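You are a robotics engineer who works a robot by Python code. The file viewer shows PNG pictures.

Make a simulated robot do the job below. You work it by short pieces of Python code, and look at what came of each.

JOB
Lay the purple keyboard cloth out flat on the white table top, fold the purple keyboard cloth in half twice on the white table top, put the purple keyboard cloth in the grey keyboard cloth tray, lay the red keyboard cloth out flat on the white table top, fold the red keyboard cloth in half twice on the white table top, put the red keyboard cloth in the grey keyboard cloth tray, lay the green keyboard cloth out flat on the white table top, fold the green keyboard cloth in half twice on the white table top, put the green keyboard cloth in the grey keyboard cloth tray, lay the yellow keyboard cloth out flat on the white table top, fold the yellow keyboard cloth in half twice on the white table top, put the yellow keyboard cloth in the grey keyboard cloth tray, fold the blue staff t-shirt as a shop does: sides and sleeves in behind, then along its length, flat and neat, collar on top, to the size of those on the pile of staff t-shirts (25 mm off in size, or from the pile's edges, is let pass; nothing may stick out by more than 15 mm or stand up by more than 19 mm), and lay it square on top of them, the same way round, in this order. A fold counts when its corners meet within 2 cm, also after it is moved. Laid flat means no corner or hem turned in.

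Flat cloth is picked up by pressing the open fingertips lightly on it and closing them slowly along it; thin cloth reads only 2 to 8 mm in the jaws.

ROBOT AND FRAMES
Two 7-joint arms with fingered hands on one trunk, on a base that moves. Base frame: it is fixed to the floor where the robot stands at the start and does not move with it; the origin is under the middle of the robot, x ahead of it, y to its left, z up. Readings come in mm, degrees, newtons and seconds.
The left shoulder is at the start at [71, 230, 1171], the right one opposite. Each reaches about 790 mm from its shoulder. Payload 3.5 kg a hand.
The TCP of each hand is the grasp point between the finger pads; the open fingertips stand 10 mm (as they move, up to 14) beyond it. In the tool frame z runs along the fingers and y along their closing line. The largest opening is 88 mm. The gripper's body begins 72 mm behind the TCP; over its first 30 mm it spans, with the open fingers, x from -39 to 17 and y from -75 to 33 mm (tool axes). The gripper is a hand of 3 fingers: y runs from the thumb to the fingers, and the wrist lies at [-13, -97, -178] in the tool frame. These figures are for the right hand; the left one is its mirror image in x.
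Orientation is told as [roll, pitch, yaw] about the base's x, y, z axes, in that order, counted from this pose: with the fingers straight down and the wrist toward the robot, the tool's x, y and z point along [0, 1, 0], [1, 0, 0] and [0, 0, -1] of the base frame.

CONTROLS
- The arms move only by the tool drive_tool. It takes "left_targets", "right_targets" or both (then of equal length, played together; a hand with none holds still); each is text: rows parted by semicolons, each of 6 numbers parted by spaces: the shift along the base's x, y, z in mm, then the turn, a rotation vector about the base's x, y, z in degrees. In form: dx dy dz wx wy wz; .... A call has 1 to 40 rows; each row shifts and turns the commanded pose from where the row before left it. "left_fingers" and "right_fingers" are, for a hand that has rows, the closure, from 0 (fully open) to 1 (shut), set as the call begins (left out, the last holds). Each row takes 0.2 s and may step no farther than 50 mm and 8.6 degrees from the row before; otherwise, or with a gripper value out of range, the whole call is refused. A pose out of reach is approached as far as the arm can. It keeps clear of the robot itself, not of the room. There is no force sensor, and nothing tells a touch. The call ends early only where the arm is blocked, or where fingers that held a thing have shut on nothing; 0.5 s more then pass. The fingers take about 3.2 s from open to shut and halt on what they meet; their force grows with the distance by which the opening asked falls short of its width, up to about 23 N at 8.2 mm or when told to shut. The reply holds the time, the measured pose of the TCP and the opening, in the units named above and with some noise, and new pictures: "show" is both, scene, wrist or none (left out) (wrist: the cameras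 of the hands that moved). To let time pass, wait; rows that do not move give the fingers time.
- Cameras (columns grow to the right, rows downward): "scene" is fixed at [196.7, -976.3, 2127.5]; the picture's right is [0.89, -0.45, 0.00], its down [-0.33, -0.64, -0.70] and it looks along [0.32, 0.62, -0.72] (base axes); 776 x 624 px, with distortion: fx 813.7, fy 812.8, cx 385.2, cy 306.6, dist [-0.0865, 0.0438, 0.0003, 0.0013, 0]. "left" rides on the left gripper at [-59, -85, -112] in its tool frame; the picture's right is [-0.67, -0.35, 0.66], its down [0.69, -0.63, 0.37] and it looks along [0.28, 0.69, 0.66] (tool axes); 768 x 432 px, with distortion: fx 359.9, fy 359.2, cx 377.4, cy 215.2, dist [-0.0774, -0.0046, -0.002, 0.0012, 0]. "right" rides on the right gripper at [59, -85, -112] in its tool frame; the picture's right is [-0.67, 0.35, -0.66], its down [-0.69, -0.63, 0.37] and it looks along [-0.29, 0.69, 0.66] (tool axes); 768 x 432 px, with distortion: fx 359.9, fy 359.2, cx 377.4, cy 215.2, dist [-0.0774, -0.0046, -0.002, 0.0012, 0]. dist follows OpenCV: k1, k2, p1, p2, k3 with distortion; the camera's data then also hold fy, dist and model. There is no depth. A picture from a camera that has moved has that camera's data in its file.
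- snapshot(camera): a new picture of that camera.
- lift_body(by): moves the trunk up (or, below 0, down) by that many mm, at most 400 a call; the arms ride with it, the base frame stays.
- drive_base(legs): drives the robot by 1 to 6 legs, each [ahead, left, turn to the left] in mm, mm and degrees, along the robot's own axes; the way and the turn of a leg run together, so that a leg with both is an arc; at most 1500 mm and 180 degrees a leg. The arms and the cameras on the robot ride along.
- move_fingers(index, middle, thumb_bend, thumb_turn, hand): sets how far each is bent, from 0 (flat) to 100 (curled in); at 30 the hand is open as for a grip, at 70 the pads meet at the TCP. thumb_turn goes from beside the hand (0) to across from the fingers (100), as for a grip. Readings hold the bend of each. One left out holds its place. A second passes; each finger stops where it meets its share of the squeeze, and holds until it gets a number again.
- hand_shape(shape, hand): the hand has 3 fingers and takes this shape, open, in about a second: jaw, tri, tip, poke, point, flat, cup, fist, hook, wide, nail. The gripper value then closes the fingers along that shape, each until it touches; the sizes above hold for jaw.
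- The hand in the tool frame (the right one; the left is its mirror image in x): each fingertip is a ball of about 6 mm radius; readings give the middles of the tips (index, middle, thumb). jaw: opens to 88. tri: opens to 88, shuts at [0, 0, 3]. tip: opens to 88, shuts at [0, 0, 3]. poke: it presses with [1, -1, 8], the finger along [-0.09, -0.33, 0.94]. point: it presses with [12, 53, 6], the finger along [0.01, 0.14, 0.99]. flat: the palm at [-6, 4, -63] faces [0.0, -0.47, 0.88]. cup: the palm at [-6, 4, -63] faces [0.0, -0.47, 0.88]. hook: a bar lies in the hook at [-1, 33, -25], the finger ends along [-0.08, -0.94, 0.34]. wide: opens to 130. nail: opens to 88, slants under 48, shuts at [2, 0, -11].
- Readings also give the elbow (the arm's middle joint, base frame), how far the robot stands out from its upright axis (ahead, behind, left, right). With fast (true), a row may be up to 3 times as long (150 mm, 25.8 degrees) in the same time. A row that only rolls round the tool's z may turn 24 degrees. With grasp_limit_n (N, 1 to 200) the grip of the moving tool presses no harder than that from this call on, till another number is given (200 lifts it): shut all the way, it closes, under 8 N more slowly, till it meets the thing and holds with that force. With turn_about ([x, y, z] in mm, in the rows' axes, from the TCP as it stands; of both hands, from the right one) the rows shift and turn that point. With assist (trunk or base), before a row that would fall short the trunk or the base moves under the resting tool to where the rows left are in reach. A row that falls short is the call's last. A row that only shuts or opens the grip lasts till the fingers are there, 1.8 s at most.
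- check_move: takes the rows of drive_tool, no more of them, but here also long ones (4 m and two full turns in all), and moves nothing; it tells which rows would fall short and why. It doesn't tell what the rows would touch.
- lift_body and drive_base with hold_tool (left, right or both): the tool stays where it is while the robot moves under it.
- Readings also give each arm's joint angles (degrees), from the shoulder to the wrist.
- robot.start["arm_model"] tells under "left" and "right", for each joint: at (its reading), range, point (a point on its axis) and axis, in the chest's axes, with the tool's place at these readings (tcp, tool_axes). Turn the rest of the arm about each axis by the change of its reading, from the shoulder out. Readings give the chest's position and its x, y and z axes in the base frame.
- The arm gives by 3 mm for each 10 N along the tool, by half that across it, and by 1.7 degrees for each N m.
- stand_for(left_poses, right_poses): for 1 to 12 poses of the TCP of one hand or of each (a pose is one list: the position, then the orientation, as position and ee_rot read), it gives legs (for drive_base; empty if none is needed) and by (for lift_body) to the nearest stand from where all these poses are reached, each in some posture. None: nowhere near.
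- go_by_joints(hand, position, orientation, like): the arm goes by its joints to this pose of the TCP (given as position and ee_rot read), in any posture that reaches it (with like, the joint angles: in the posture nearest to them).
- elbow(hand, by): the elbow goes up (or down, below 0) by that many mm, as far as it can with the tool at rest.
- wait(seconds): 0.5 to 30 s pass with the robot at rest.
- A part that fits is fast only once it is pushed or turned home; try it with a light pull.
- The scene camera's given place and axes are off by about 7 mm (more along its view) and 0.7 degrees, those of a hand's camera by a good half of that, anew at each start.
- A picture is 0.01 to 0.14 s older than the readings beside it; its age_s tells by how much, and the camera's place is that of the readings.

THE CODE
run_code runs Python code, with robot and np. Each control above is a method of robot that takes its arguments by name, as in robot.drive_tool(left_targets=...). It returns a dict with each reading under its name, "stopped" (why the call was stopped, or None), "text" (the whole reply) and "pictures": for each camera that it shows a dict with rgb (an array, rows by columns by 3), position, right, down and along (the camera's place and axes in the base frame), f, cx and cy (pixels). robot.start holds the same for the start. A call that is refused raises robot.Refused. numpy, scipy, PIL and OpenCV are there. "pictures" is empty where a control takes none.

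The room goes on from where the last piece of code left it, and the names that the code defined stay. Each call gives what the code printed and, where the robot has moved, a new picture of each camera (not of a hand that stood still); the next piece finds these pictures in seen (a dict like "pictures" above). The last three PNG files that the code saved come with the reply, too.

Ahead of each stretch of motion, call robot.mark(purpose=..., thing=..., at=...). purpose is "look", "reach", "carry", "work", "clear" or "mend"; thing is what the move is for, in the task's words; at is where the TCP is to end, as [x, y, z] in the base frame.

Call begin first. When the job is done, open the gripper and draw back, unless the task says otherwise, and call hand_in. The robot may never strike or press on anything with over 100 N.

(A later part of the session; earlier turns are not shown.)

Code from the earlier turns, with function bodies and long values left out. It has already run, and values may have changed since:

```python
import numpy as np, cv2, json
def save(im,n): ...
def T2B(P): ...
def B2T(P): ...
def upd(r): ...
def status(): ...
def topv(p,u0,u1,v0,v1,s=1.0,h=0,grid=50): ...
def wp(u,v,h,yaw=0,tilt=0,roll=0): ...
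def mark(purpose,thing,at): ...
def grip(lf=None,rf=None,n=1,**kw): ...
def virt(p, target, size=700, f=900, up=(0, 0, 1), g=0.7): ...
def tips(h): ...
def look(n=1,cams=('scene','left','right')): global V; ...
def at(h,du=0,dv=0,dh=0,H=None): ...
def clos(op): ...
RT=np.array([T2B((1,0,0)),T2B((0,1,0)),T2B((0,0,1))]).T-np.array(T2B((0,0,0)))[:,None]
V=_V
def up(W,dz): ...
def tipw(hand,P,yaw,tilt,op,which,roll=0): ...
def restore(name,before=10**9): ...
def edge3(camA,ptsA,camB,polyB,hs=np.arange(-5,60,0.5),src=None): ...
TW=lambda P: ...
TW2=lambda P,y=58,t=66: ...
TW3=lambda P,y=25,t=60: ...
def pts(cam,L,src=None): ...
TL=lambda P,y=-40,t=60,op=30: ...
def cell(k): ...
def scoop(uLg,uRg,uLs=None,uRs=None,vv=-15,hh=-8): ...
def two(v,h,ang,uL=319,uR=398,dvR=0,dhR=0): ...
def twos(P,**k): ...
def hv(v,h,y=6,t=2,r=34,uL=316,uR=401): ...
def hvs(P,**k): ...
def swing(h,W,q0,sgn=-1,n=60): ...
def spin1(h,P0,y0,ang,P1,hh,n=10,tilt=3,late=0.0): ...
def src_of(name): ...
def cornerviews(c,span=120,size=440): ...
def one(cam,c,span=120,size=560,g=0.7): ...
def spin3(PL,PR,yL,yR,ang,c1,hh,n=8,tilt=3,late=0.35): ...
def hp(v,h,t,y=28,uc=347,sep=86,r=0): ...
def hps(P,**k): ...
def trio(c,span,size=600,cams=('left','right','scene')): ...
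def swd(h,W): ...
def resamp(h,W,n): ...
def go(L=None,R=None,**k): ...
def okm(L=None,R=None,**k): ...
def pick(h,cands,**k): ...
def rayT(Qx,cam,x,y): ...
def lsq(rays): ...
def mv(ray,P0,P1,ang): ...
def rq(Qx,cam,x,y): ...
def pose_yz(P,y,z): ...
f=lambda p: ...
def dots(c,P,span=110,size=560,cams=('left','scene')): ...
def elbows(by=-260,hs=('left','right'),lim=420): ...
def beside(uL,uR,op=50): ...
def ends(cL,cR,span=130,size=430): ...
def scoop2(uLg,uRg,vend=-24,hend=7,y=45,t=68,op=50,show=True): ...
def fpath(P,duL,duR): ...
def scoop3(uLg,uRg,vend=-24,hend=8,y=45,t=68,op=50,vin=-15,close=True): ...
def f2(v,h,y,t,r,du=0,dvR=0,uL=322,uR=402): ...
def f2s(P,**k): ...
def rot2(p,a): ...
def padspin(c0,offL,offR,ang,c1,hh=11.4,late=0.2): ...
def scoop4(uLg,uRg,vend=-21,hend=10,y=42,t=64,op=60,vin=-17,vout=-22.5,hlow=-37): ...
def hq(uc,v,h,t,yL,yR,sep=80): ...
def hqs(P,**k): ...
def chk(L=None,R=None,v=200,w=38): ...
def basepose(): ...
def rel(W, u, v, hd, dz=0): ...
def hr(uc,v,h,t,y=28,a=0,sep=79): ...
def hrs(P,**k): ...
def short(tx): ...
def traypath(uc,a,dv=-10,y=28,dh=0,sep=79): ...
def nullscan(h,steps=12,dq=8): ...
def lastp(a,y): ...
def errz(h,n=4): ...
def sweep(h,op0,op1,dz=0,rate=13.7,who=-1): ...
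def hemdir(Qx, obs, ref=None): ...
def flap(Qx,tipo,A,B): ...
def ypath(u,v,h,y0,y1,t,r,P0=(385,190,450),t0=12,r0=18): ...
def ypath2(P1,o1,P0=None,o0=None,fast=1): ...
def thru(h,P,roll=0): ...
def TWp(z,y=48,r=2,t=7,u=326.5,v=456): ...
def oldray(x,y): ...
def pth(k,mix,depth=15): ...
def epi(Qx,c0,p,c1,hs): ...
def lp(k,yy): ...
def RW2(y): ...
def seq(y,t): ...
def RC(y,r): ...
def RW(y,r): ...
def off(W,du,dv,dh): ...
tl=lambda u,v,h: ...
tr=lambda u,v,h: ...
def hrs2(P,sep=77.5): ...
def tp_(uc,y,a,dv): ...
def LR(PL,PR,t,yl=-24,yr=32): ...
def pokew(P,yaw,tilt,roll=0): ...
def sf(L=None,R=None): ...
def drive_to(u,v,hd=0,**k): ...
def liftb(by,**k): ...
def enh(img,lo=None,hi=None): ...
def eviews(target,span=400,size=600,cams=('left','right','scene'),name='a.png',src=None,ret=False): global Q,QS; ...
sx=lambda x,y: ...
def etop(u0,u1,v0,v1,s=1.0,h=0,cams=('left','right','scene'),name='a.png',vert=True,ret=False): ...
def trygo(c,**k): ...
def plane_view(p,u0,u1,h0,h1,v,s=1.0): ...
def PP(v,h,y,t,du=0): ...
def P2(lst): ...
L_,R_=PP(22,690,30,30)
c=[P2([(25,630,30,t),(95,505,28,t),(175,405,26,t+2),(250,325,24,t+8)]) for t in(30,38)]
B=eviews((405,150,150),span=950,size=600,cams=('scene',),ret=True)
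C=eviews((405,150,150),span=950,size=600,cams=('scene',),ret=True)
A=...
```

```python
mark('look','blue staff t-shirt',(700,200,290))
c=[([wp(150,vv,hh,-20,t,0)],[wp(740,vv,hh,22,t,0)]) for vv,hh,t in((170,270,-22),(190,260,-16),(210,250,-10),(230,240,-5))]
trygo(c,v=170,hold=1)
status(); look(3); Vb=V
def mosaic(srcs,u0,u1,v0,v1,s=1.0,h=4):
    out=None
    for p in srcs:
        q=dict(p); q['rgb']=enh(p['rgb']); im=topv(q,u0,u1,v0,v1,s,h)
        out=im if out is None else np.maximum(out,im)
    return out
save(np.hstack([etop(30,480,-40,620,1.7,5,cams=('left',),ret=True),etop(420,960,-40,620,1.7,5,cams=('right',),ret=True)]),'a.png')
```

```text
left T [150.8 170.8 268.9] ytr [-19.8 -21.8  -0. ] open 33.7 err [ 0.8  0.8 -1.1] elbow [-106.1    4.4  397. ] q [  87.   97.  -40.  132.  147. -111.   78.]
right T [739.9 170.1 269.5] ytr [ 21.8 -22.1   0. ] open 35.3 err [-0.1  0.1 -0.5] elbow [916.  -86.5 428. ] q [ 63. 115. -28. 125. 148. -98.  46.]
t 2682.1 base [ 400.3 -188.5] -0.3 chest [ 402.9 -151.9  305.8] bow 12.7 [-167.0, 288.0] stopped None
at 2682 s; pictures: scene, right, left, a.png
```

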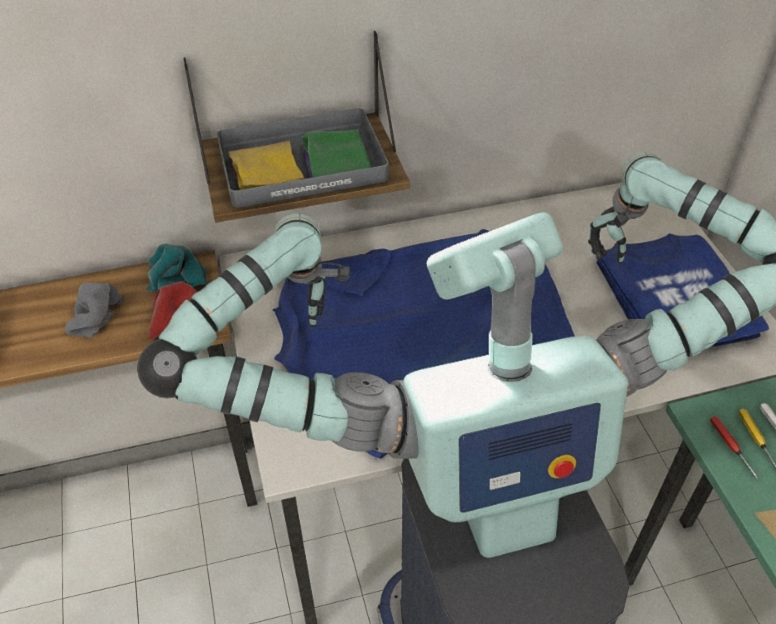

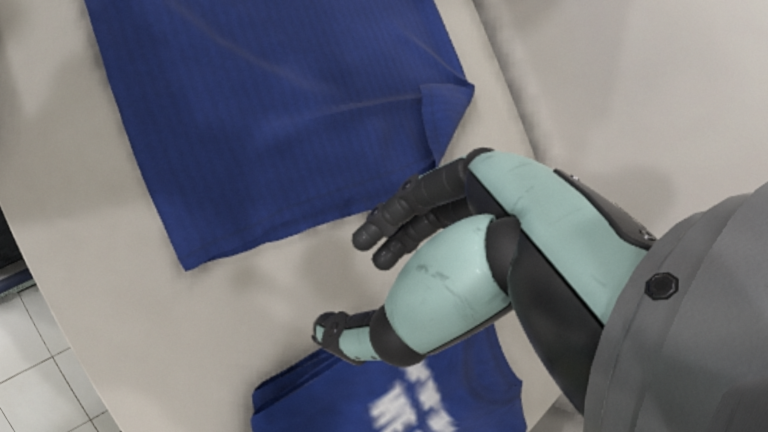

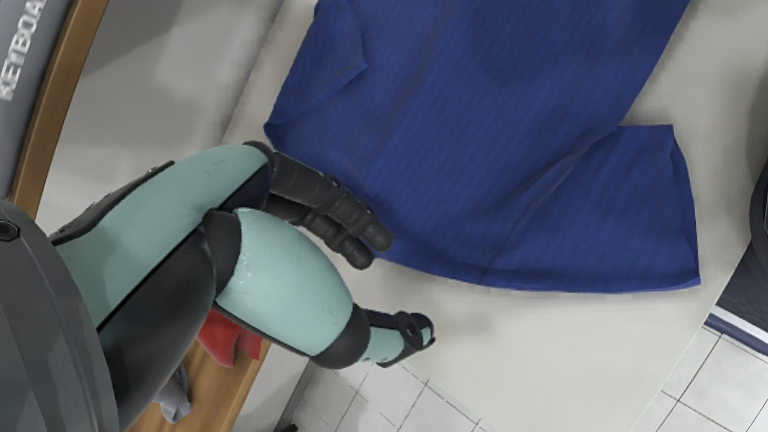

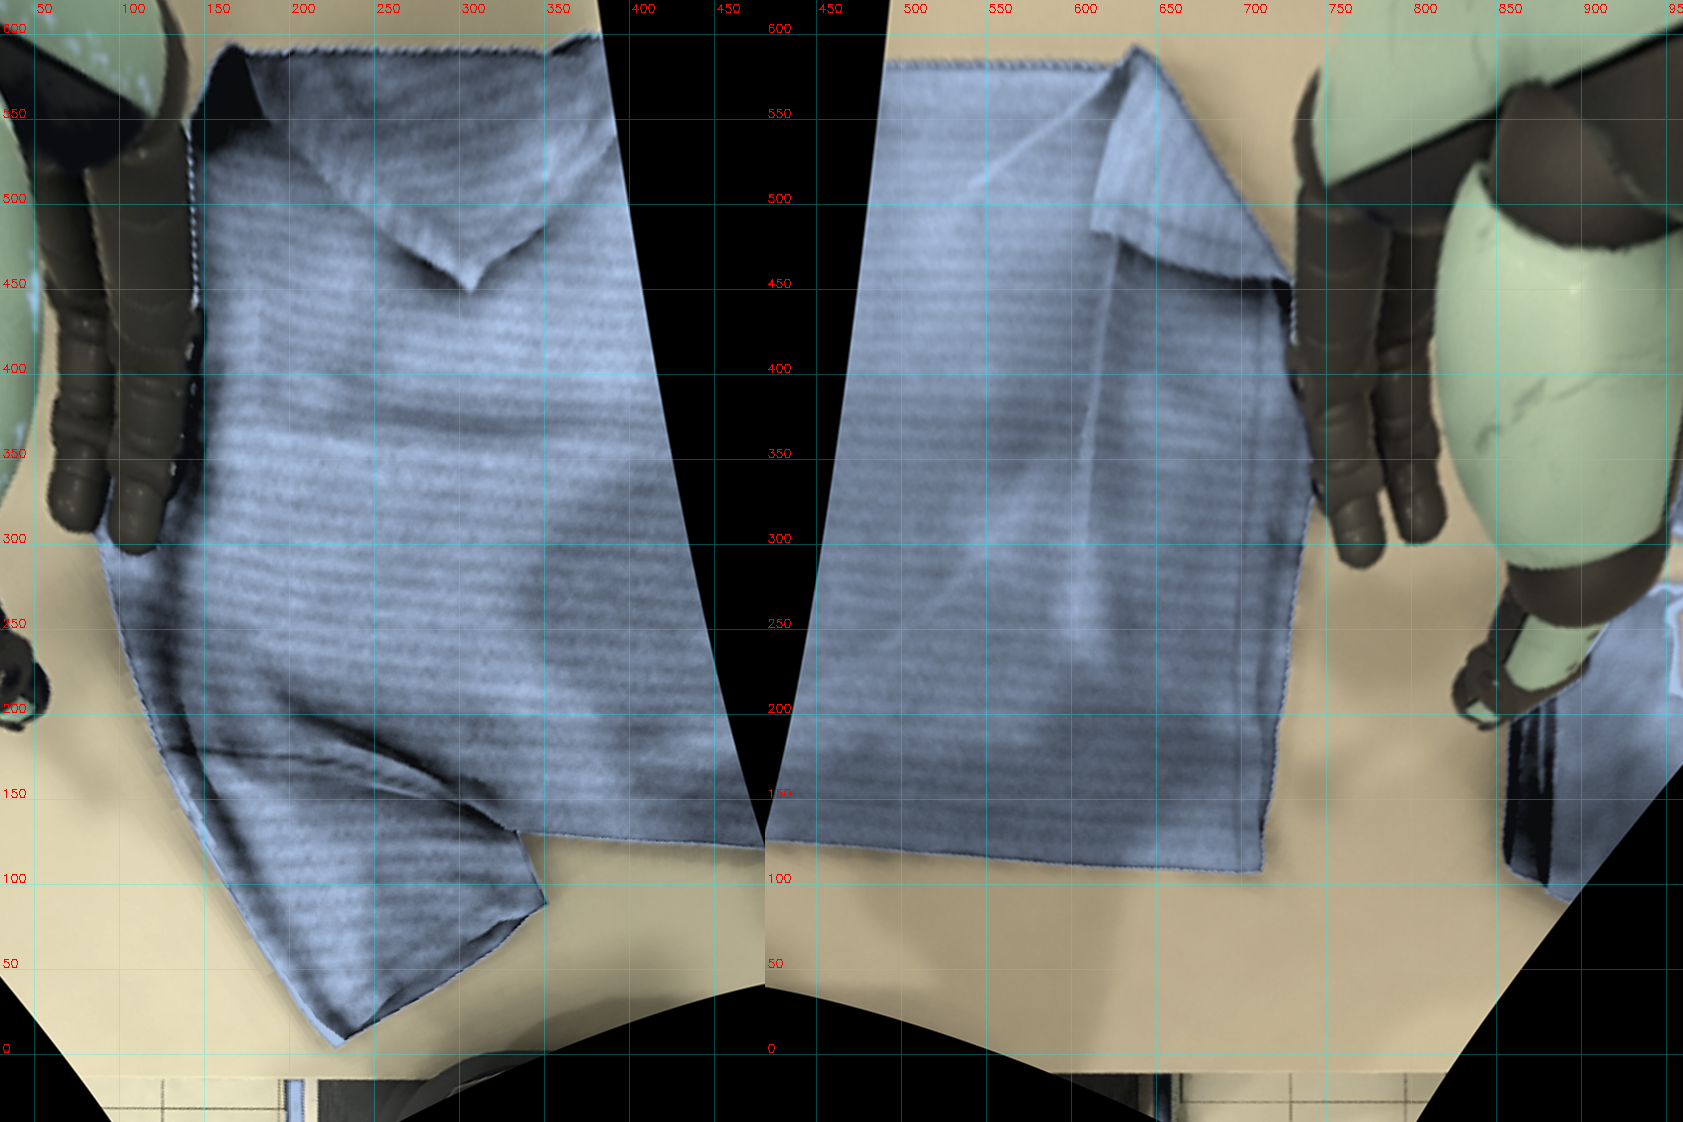

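```python
def stillpinch(hand,P,yaw,op,zf,roll=0):
    # thumb tip centre at P, finger tips at height zf; returns open and shut poses with the thumb still
    best=None
    for t in np.arange(-15,25,0.1):
        W=tipw(hand,P,yaw,t,op,'thumb',roll); Wf=tipw(hand,(0,0,zf),yaw,t,op,'fingers',roll)
        e=abs(B2T(W[0])[2]-B2T(Wf[0])[2])
        if best is None or e<best[0]: best=(e,t,W)
    t=best[1]; G0=best[2]
    M=RT.T@G0[1]; G1=(G0[0]+G0[1]@np.array([0,-op/2,0]),G0[1])
    G1=up(G1,B2T(G0[0])[2]-B2T(G1[0])[2])
    return G0,G1,t
GL0,GL1,tL=stillpinch('left',(306,453,9.2),0,30,10.3)
GR0,GR1,tR=stillpinch('right',(622,492,9.2),-10,30,10.3)
print(tL,tR,B2T(GL0[0]),B2T(GL1[0]),B2T(GR0[0]),B2T(GR1[0]))
mark('reach','blue staff t-shirt',GR1)
trygo([([wp(250,370,130,-10,-4,0),up(GL0,45),up(GL0,12)],[wp(670,400,150,8,-4,0),up(GR0,45),up(GR0,12)])],lf=clos(30),rf=clos(30),v=[200,150,70],hold=2)
print(tips('left'),tips('right'),errz('left'),errz('right'))
look(2)
save(np.hstack([eviews((306,465,8),span=130,size=700,cams=('left',),ret=True),eviews((626,505,8),span=130,size=700,cams=('right',),ret=True)]),'a.png')
Ql_=virt(V['left'],(306,465,8),700,700*np.linalg.norm(T2B((306,465,8))-V['left']['position'])/130)
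save(np.hstack([etop(250,370,420,540,6,6,cams=('left',),ret=True),etop(570,690,450,570,6,6,cams=('right',),ret=True)]),'b.png')
```

```text
3.9999999999999325 3.9999999999999325 [306.  474.3  12.1] [306.  459.4  12.1] [625.7 513.   12.1] [623.1 498.3  12.1]
[[311.7 496.6  20.7]
 [297.5 496.8  21.3]
 [306.1 454.5  18.3]] [[624.8 534.2  20.2]
 [638.6 532.5  20.1]
 [622.5 492.5  18.2]] [ 0.6  0.8 -1.9] [ 0.4 -0.  -1.6]
at 2686 s; pictures: scene, right, left, a.png, b.png
```

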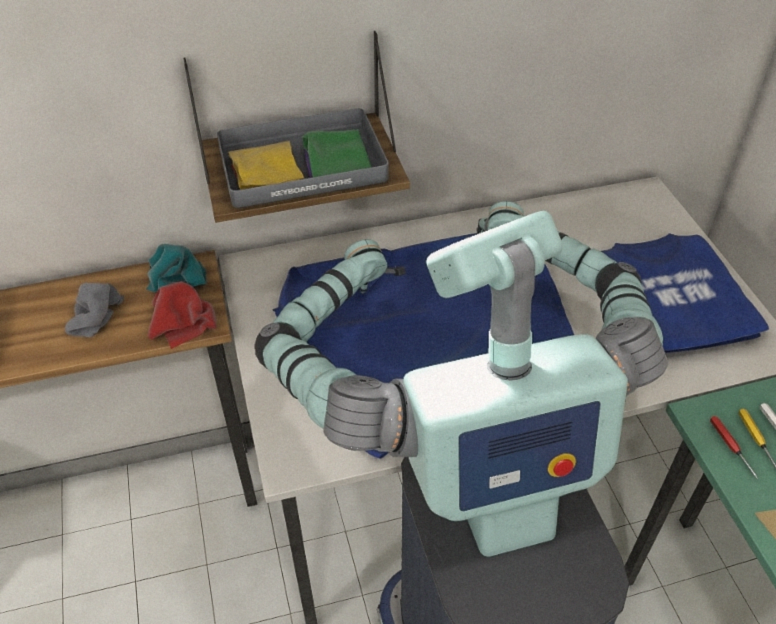

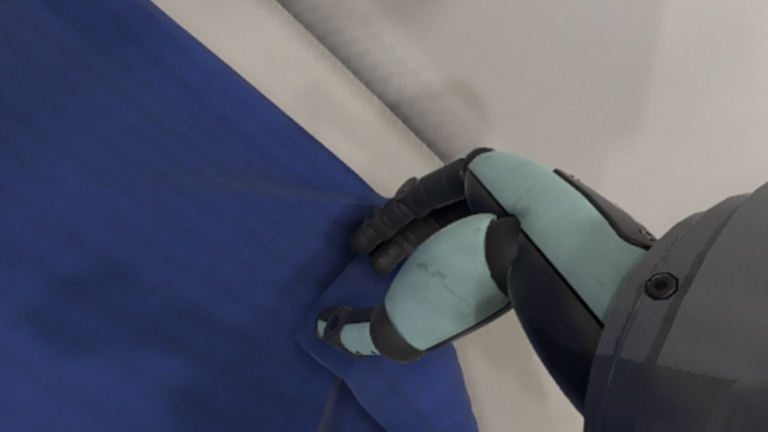

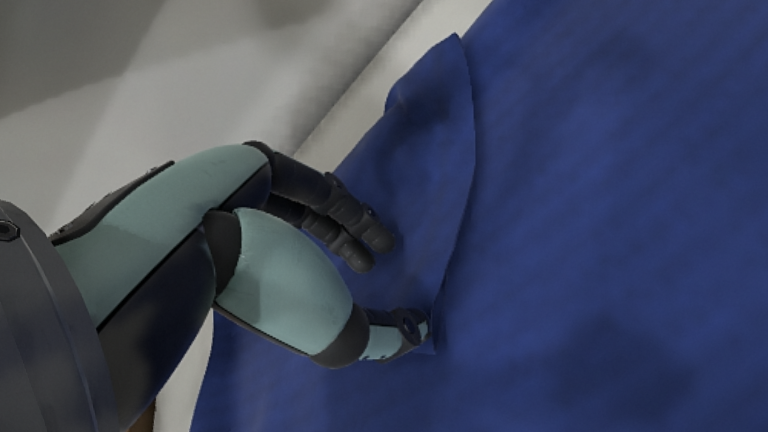

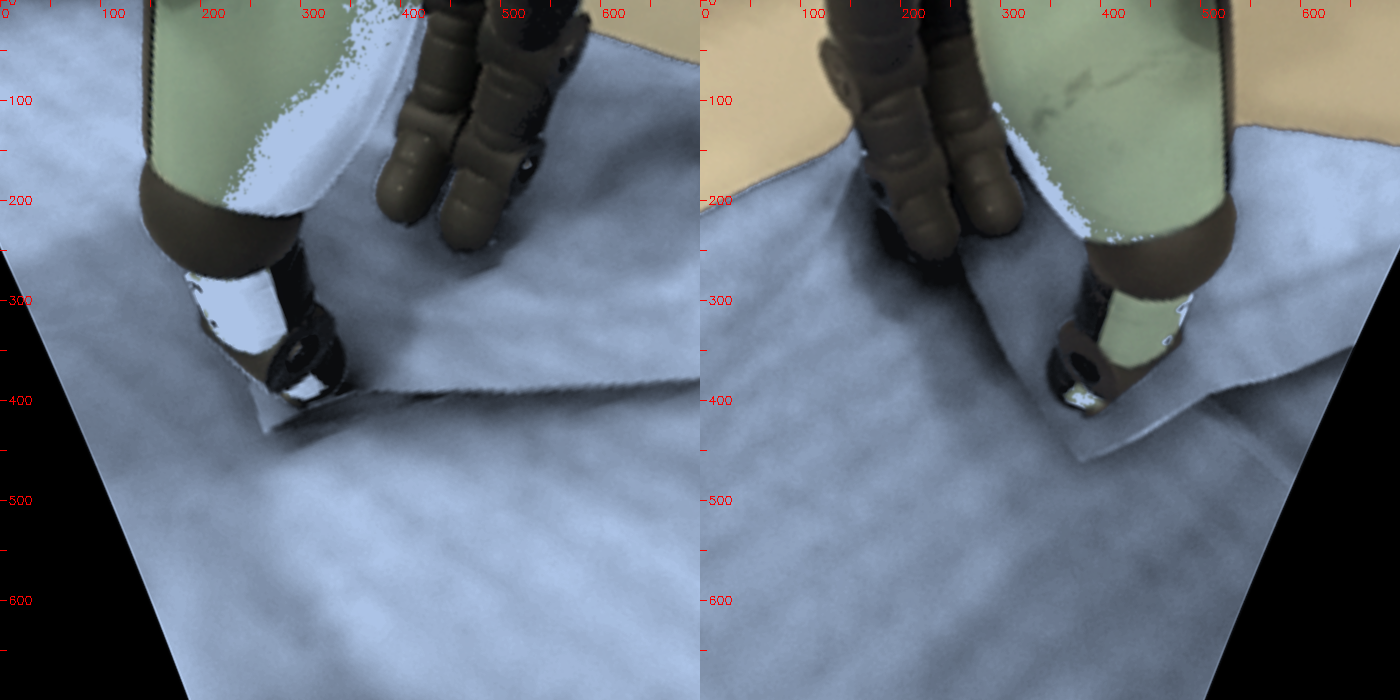

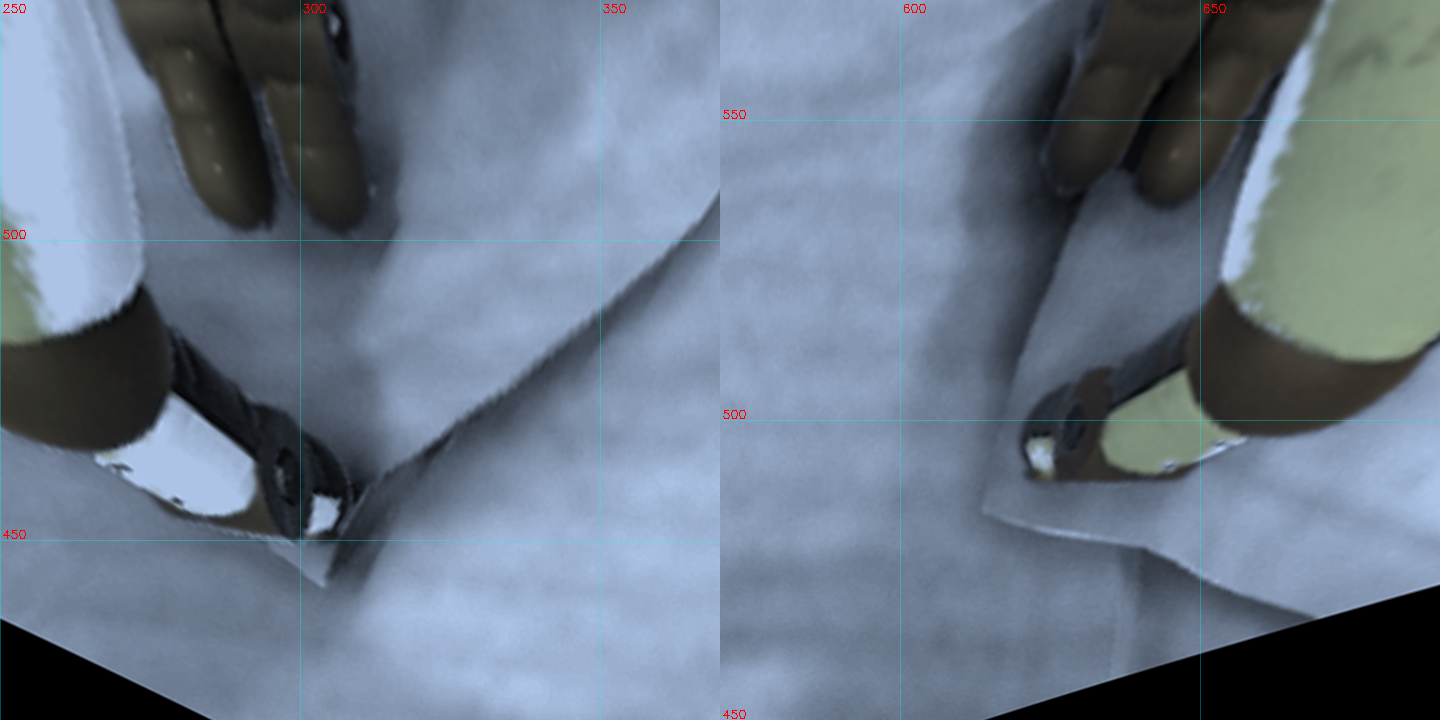

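```python
dL=12-9.7; dR=12-9.0
go(L=up(GL0,dL),R=up(GR0,dR),v=25,hold=1)
print(tips('left')[:,2],tips('right')[:,2],errz('left'),errz('right'))
go(L=up(GL1,dL),R=up(GR1,dR),lf=1.0,rf=1.0,v=13,ease=False,hold=3)
print(tips('left'),tips('right'))
look(2); A=np.hstack([eviews((306,465,8),span=150,size=600,cams=('left',),ret=True),eviews((626,505,8),span=150,size=600,cams=('right',),ret=True)])
mark('work','blue staff t-shirt',(718,402,22))
go(L=wp(304,462,52,0,8,0),R=wp(634,503,48,-6,6,0),v=50,hold=1)
look(2); B=np.hstack([eviews((306,475,25),span=200,size=600,cams=('left',),ret=True),eviews((630,505,25),span=200,size=600,cams=('right',),ret=True)])
save(np.vstack([A,B]),'a.png')
```

```text
[12.8 13.3 10.5] [12.7 12.6 12.2] [ 0.3  0.3 -0.1] [-0.  -0.3 -0.1]
[[311.7 460.9  11.2]
 [296.7 460.8  10.8]
 [305.3 452.7  10.7]] [[618.  501.3  12.3]
 [632.6 498.8  10.8]
 [622.1 488.1  11.7]]
at 2692 s; pictures: scene, right, left, a.png
```

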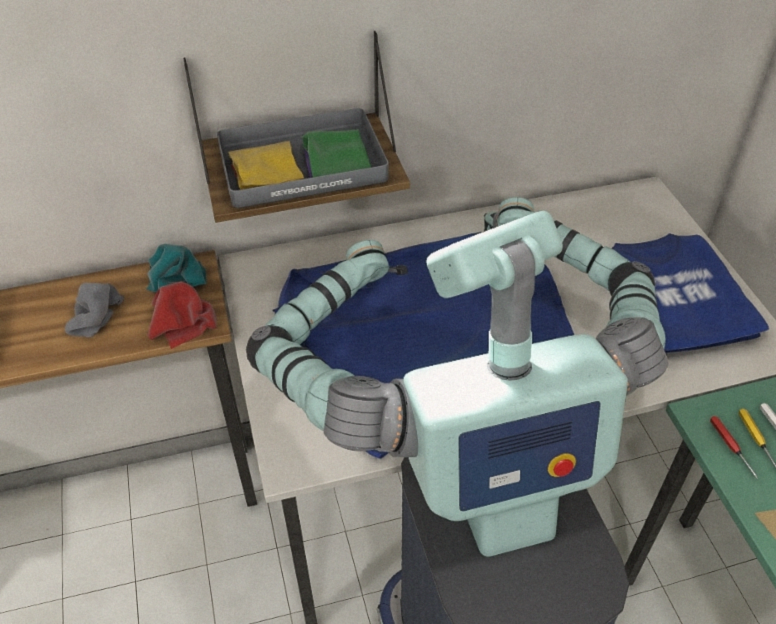

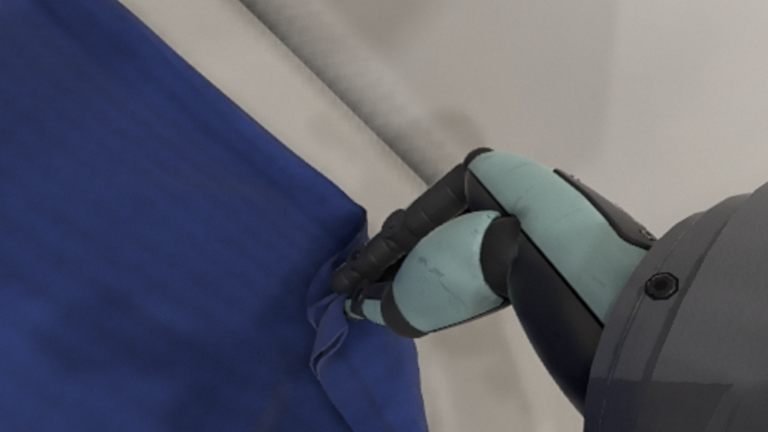

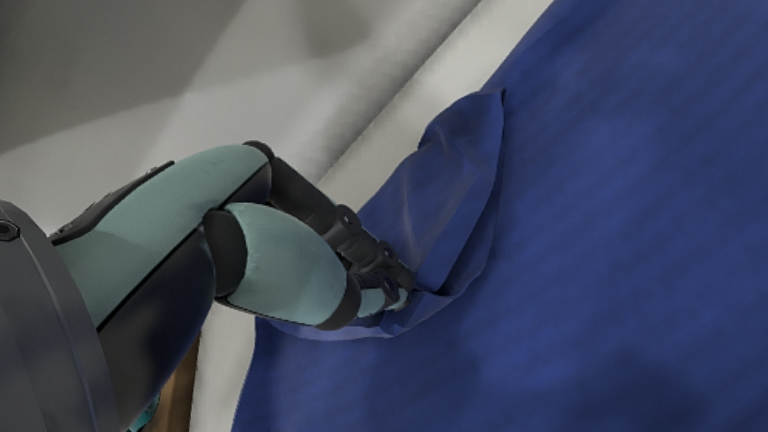

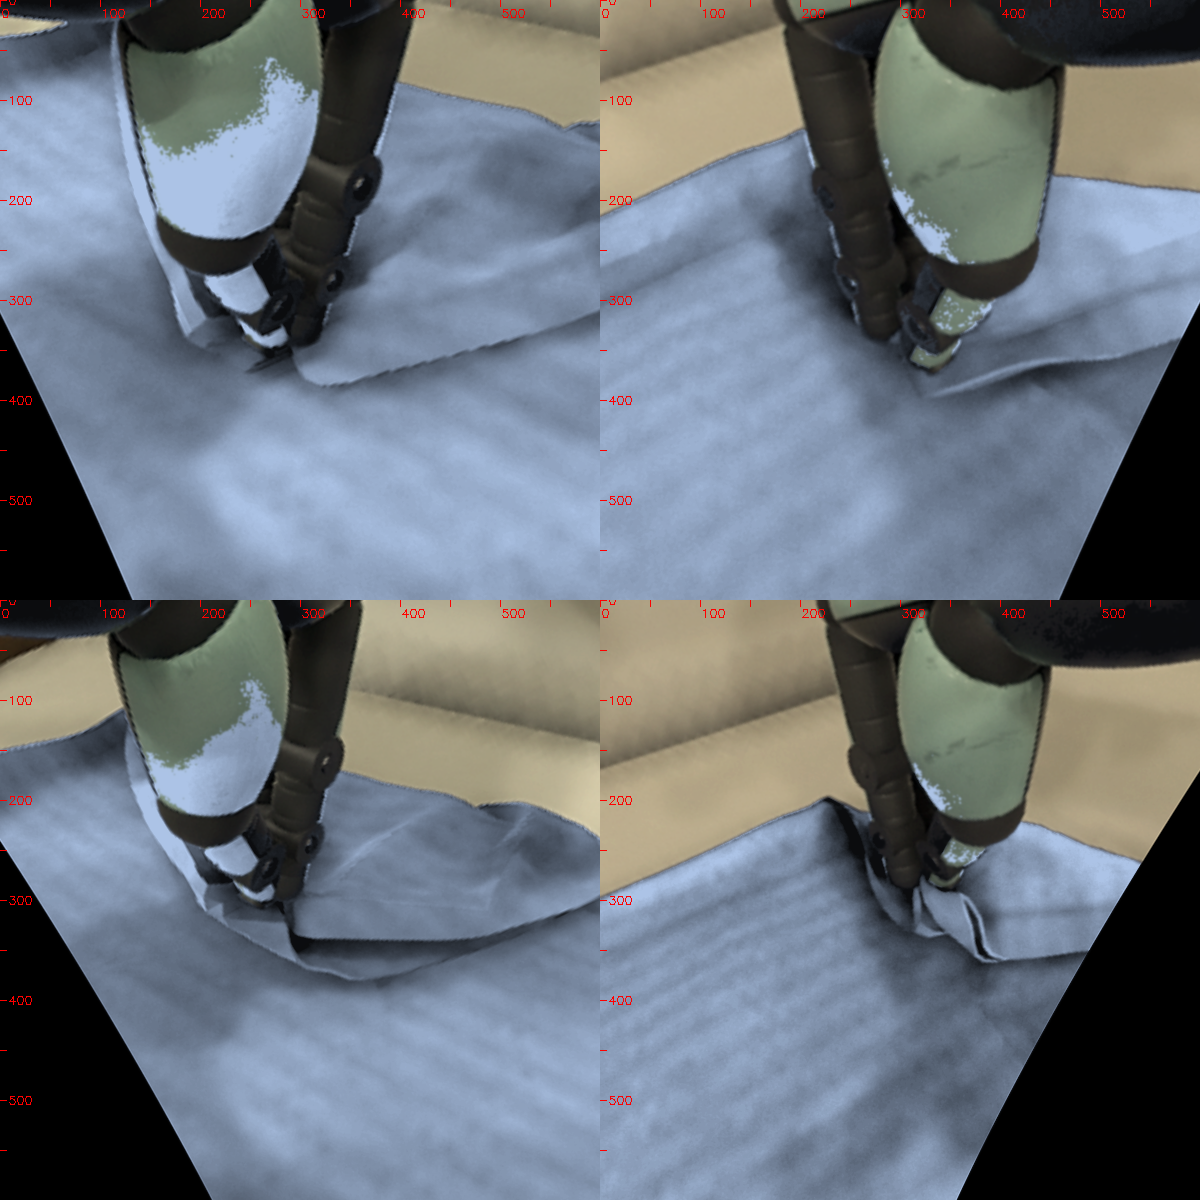

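```python
Lt=[wp(298,468,115,-3,28,0),wp(290,450,165,-6,40,0),wp(280,390,150,-8,36,0),wp(271,338,90,-8,20,0),wp(268,312,45,-8,8,0)]
Rt=[wp(670,500,75,10,8,0),wp(712,485,90,35,10,0),wp(722,457,82,55,10,0),wp(723,426,60,70,10,0),wp(723,408,36,78,8,0)]
trygo([(Lt,Rt)],v=100,w=30,hold=2)
status(); look(3)
etop(40,840,150,640,1.0,8,cams=('scene',),name='c.png')
save(np.hstack([enh(V['left']['rgb']),enh(V['right']['rgb'])]),'b.png')
save(np.hstack([etop(60,480,220,620,2.0,10,cams=('left',),ret=True),etop(380,800,220,620,2.0,10,cams=('right',),ret=True)]),'a.png')
```

```text
left T [268.1 312.7  44.1] ytr [-7.9  8.2  0.3] open 0.0 err [ 0.1  0.7 -0.9] elbow [-33.4 101.3 191. ] q [ 56.  56. -54. 128.  54. -96. 100.]
right T [723.9 408.5  34.8] ytr [77.9  8.   0.3] open 0.0 err [ 0.9  0.5 -1.2] elbow [839.3 104.8 201. ] q [ 58.  55. -28.  58. 135. -97. -47.]
t 2696.3 base [ 400.3 -188.5] -0.3 chest [ 403.2 -150.7  306.3] bow 12.7 [-167.0, 288.0] stopped None
at 2696 s; pictures: scene, right, left, c.png, b.png, a.png
```

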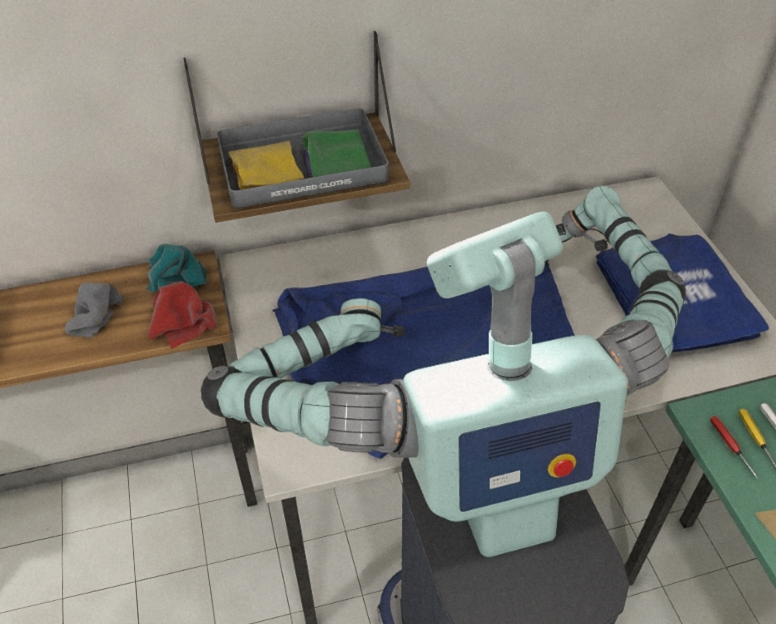

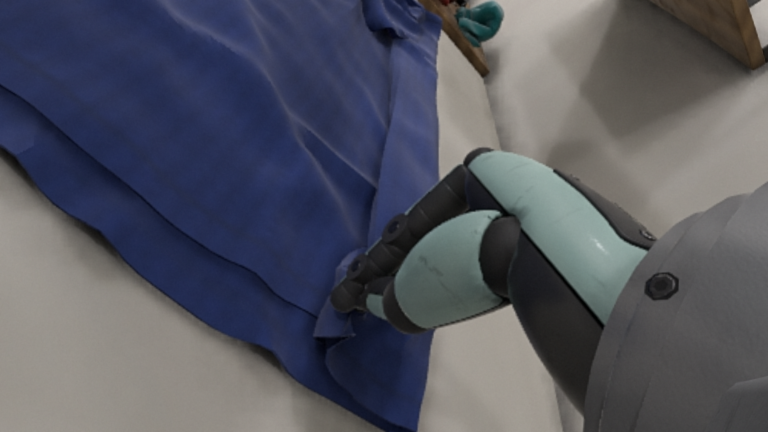

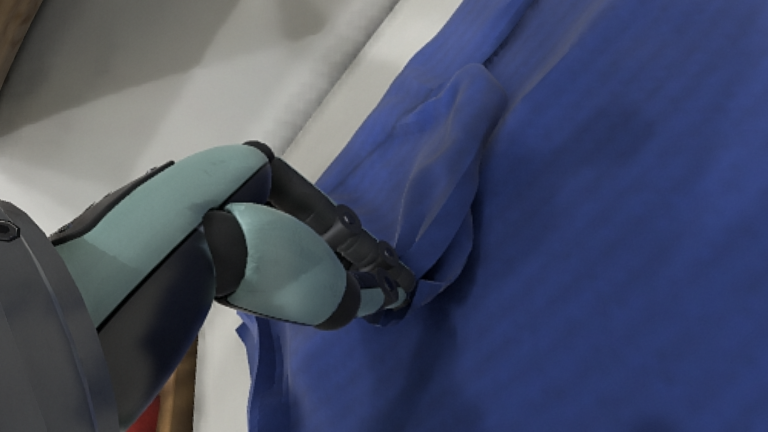

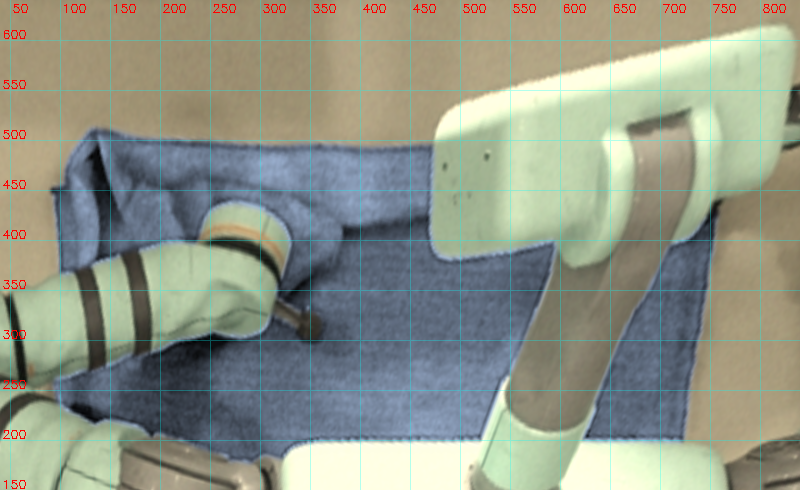

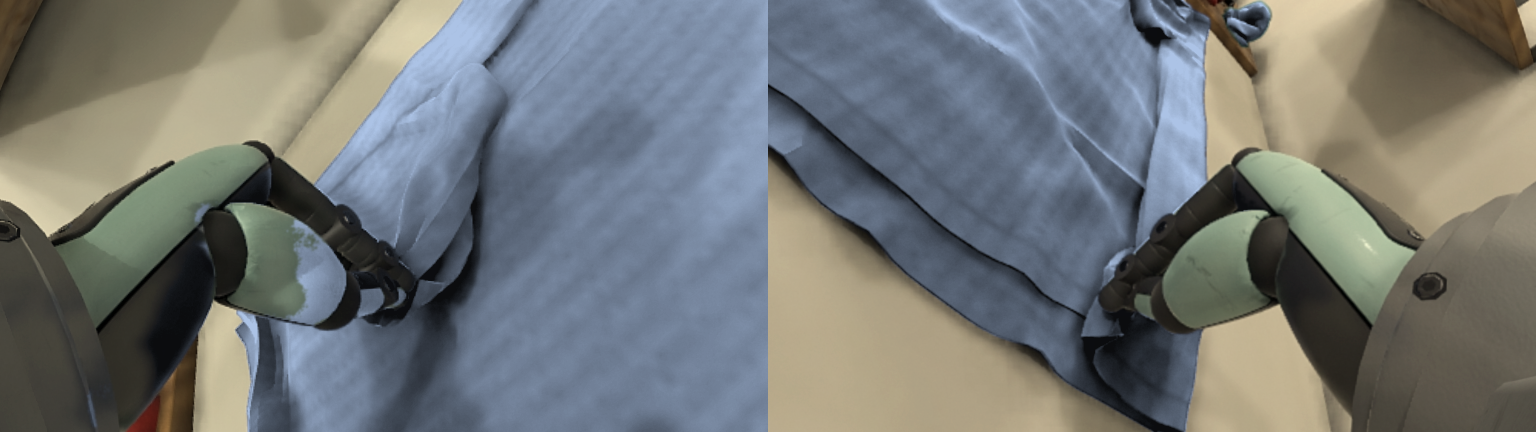

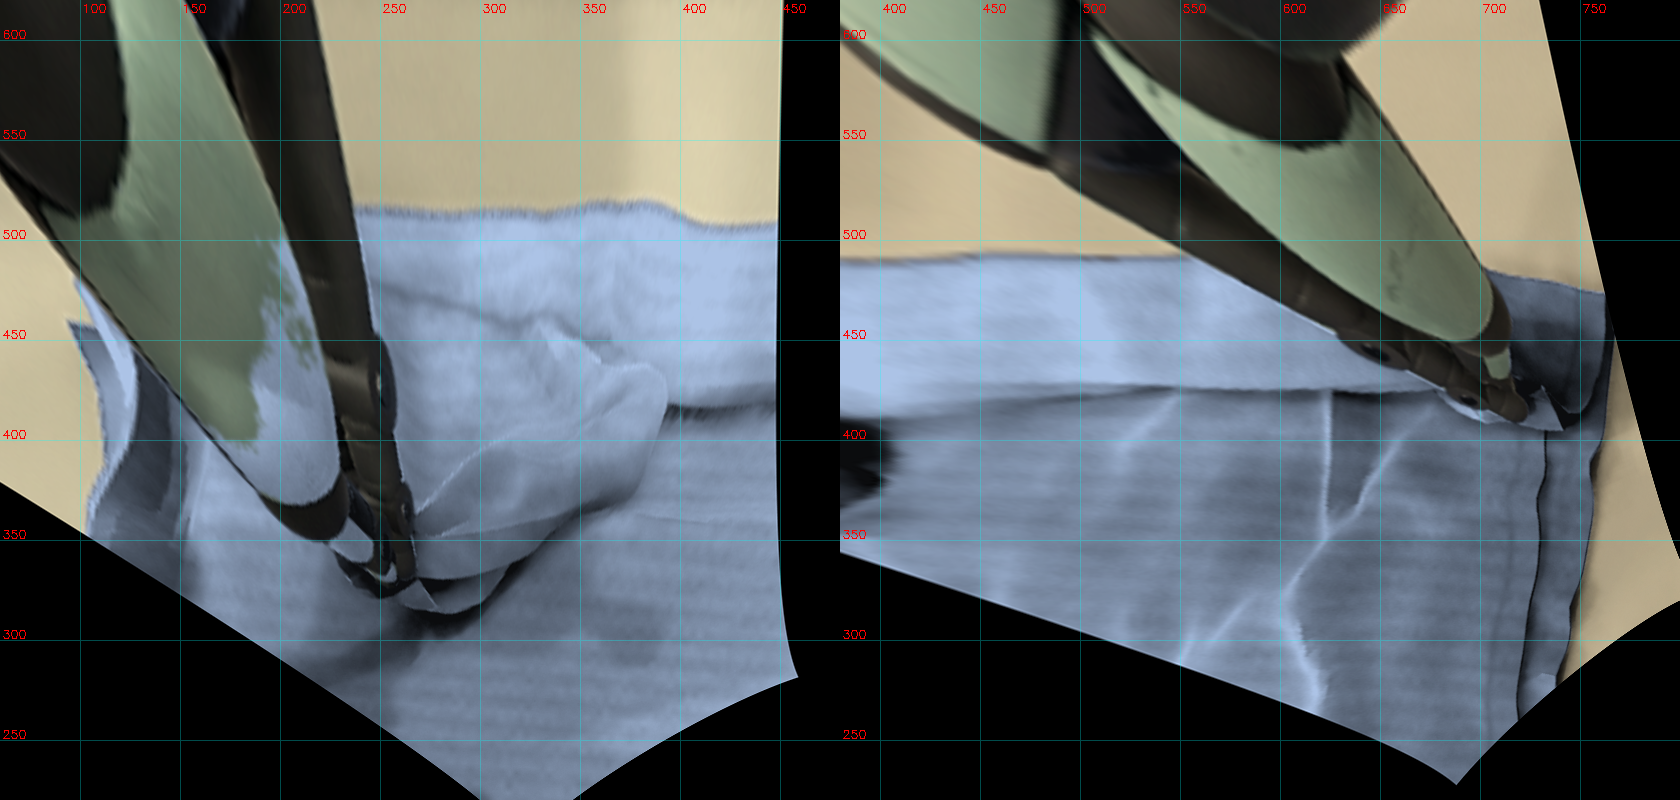

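```python
go(L=wp(268,305,15.5,-8,3,0),R=wp(724,402,15.5,80,3,0),v=35,hold=1)
mark('clear','blue staff t-shirt',(724,402,120))
grip(lf=clos(28),rf=clos(28),n=2)
go(L=at('left',0,0,55),R=at('right',0,0,55),v=70,hold=1)
look(1); A=np.hstack([eviews((268,320,15),span=200,size=600,cams=('left',),ret=True),eviews((725,410,15),span=200,size=600,cams=('right',),ret=True)])
save(A,'b.png')
mark('reach','blue staff t-shirt',(700,120,20))
trygo([([wp(200,290,150,-14,0,0),wp(130,270,240,-22,-6,0)],[wp(750,350,150,55,0,0),wp(790,290,240,32,-6,0)])],v=170,hold=1)
look(3); Va=V
save(np.hstack([etop(60,480,150,560,2.0,10,cams=('left',),ret=True),etop(400,820,150,560,2.0,10,cams=('right',),ret=True)]),'a.png')
etop(40,840,150,640,1.2,10,cams=('scene',),name='c.png')
```

```text
at 2703 s; pictures: scene, right, left, b.png, a.png, c.png
```

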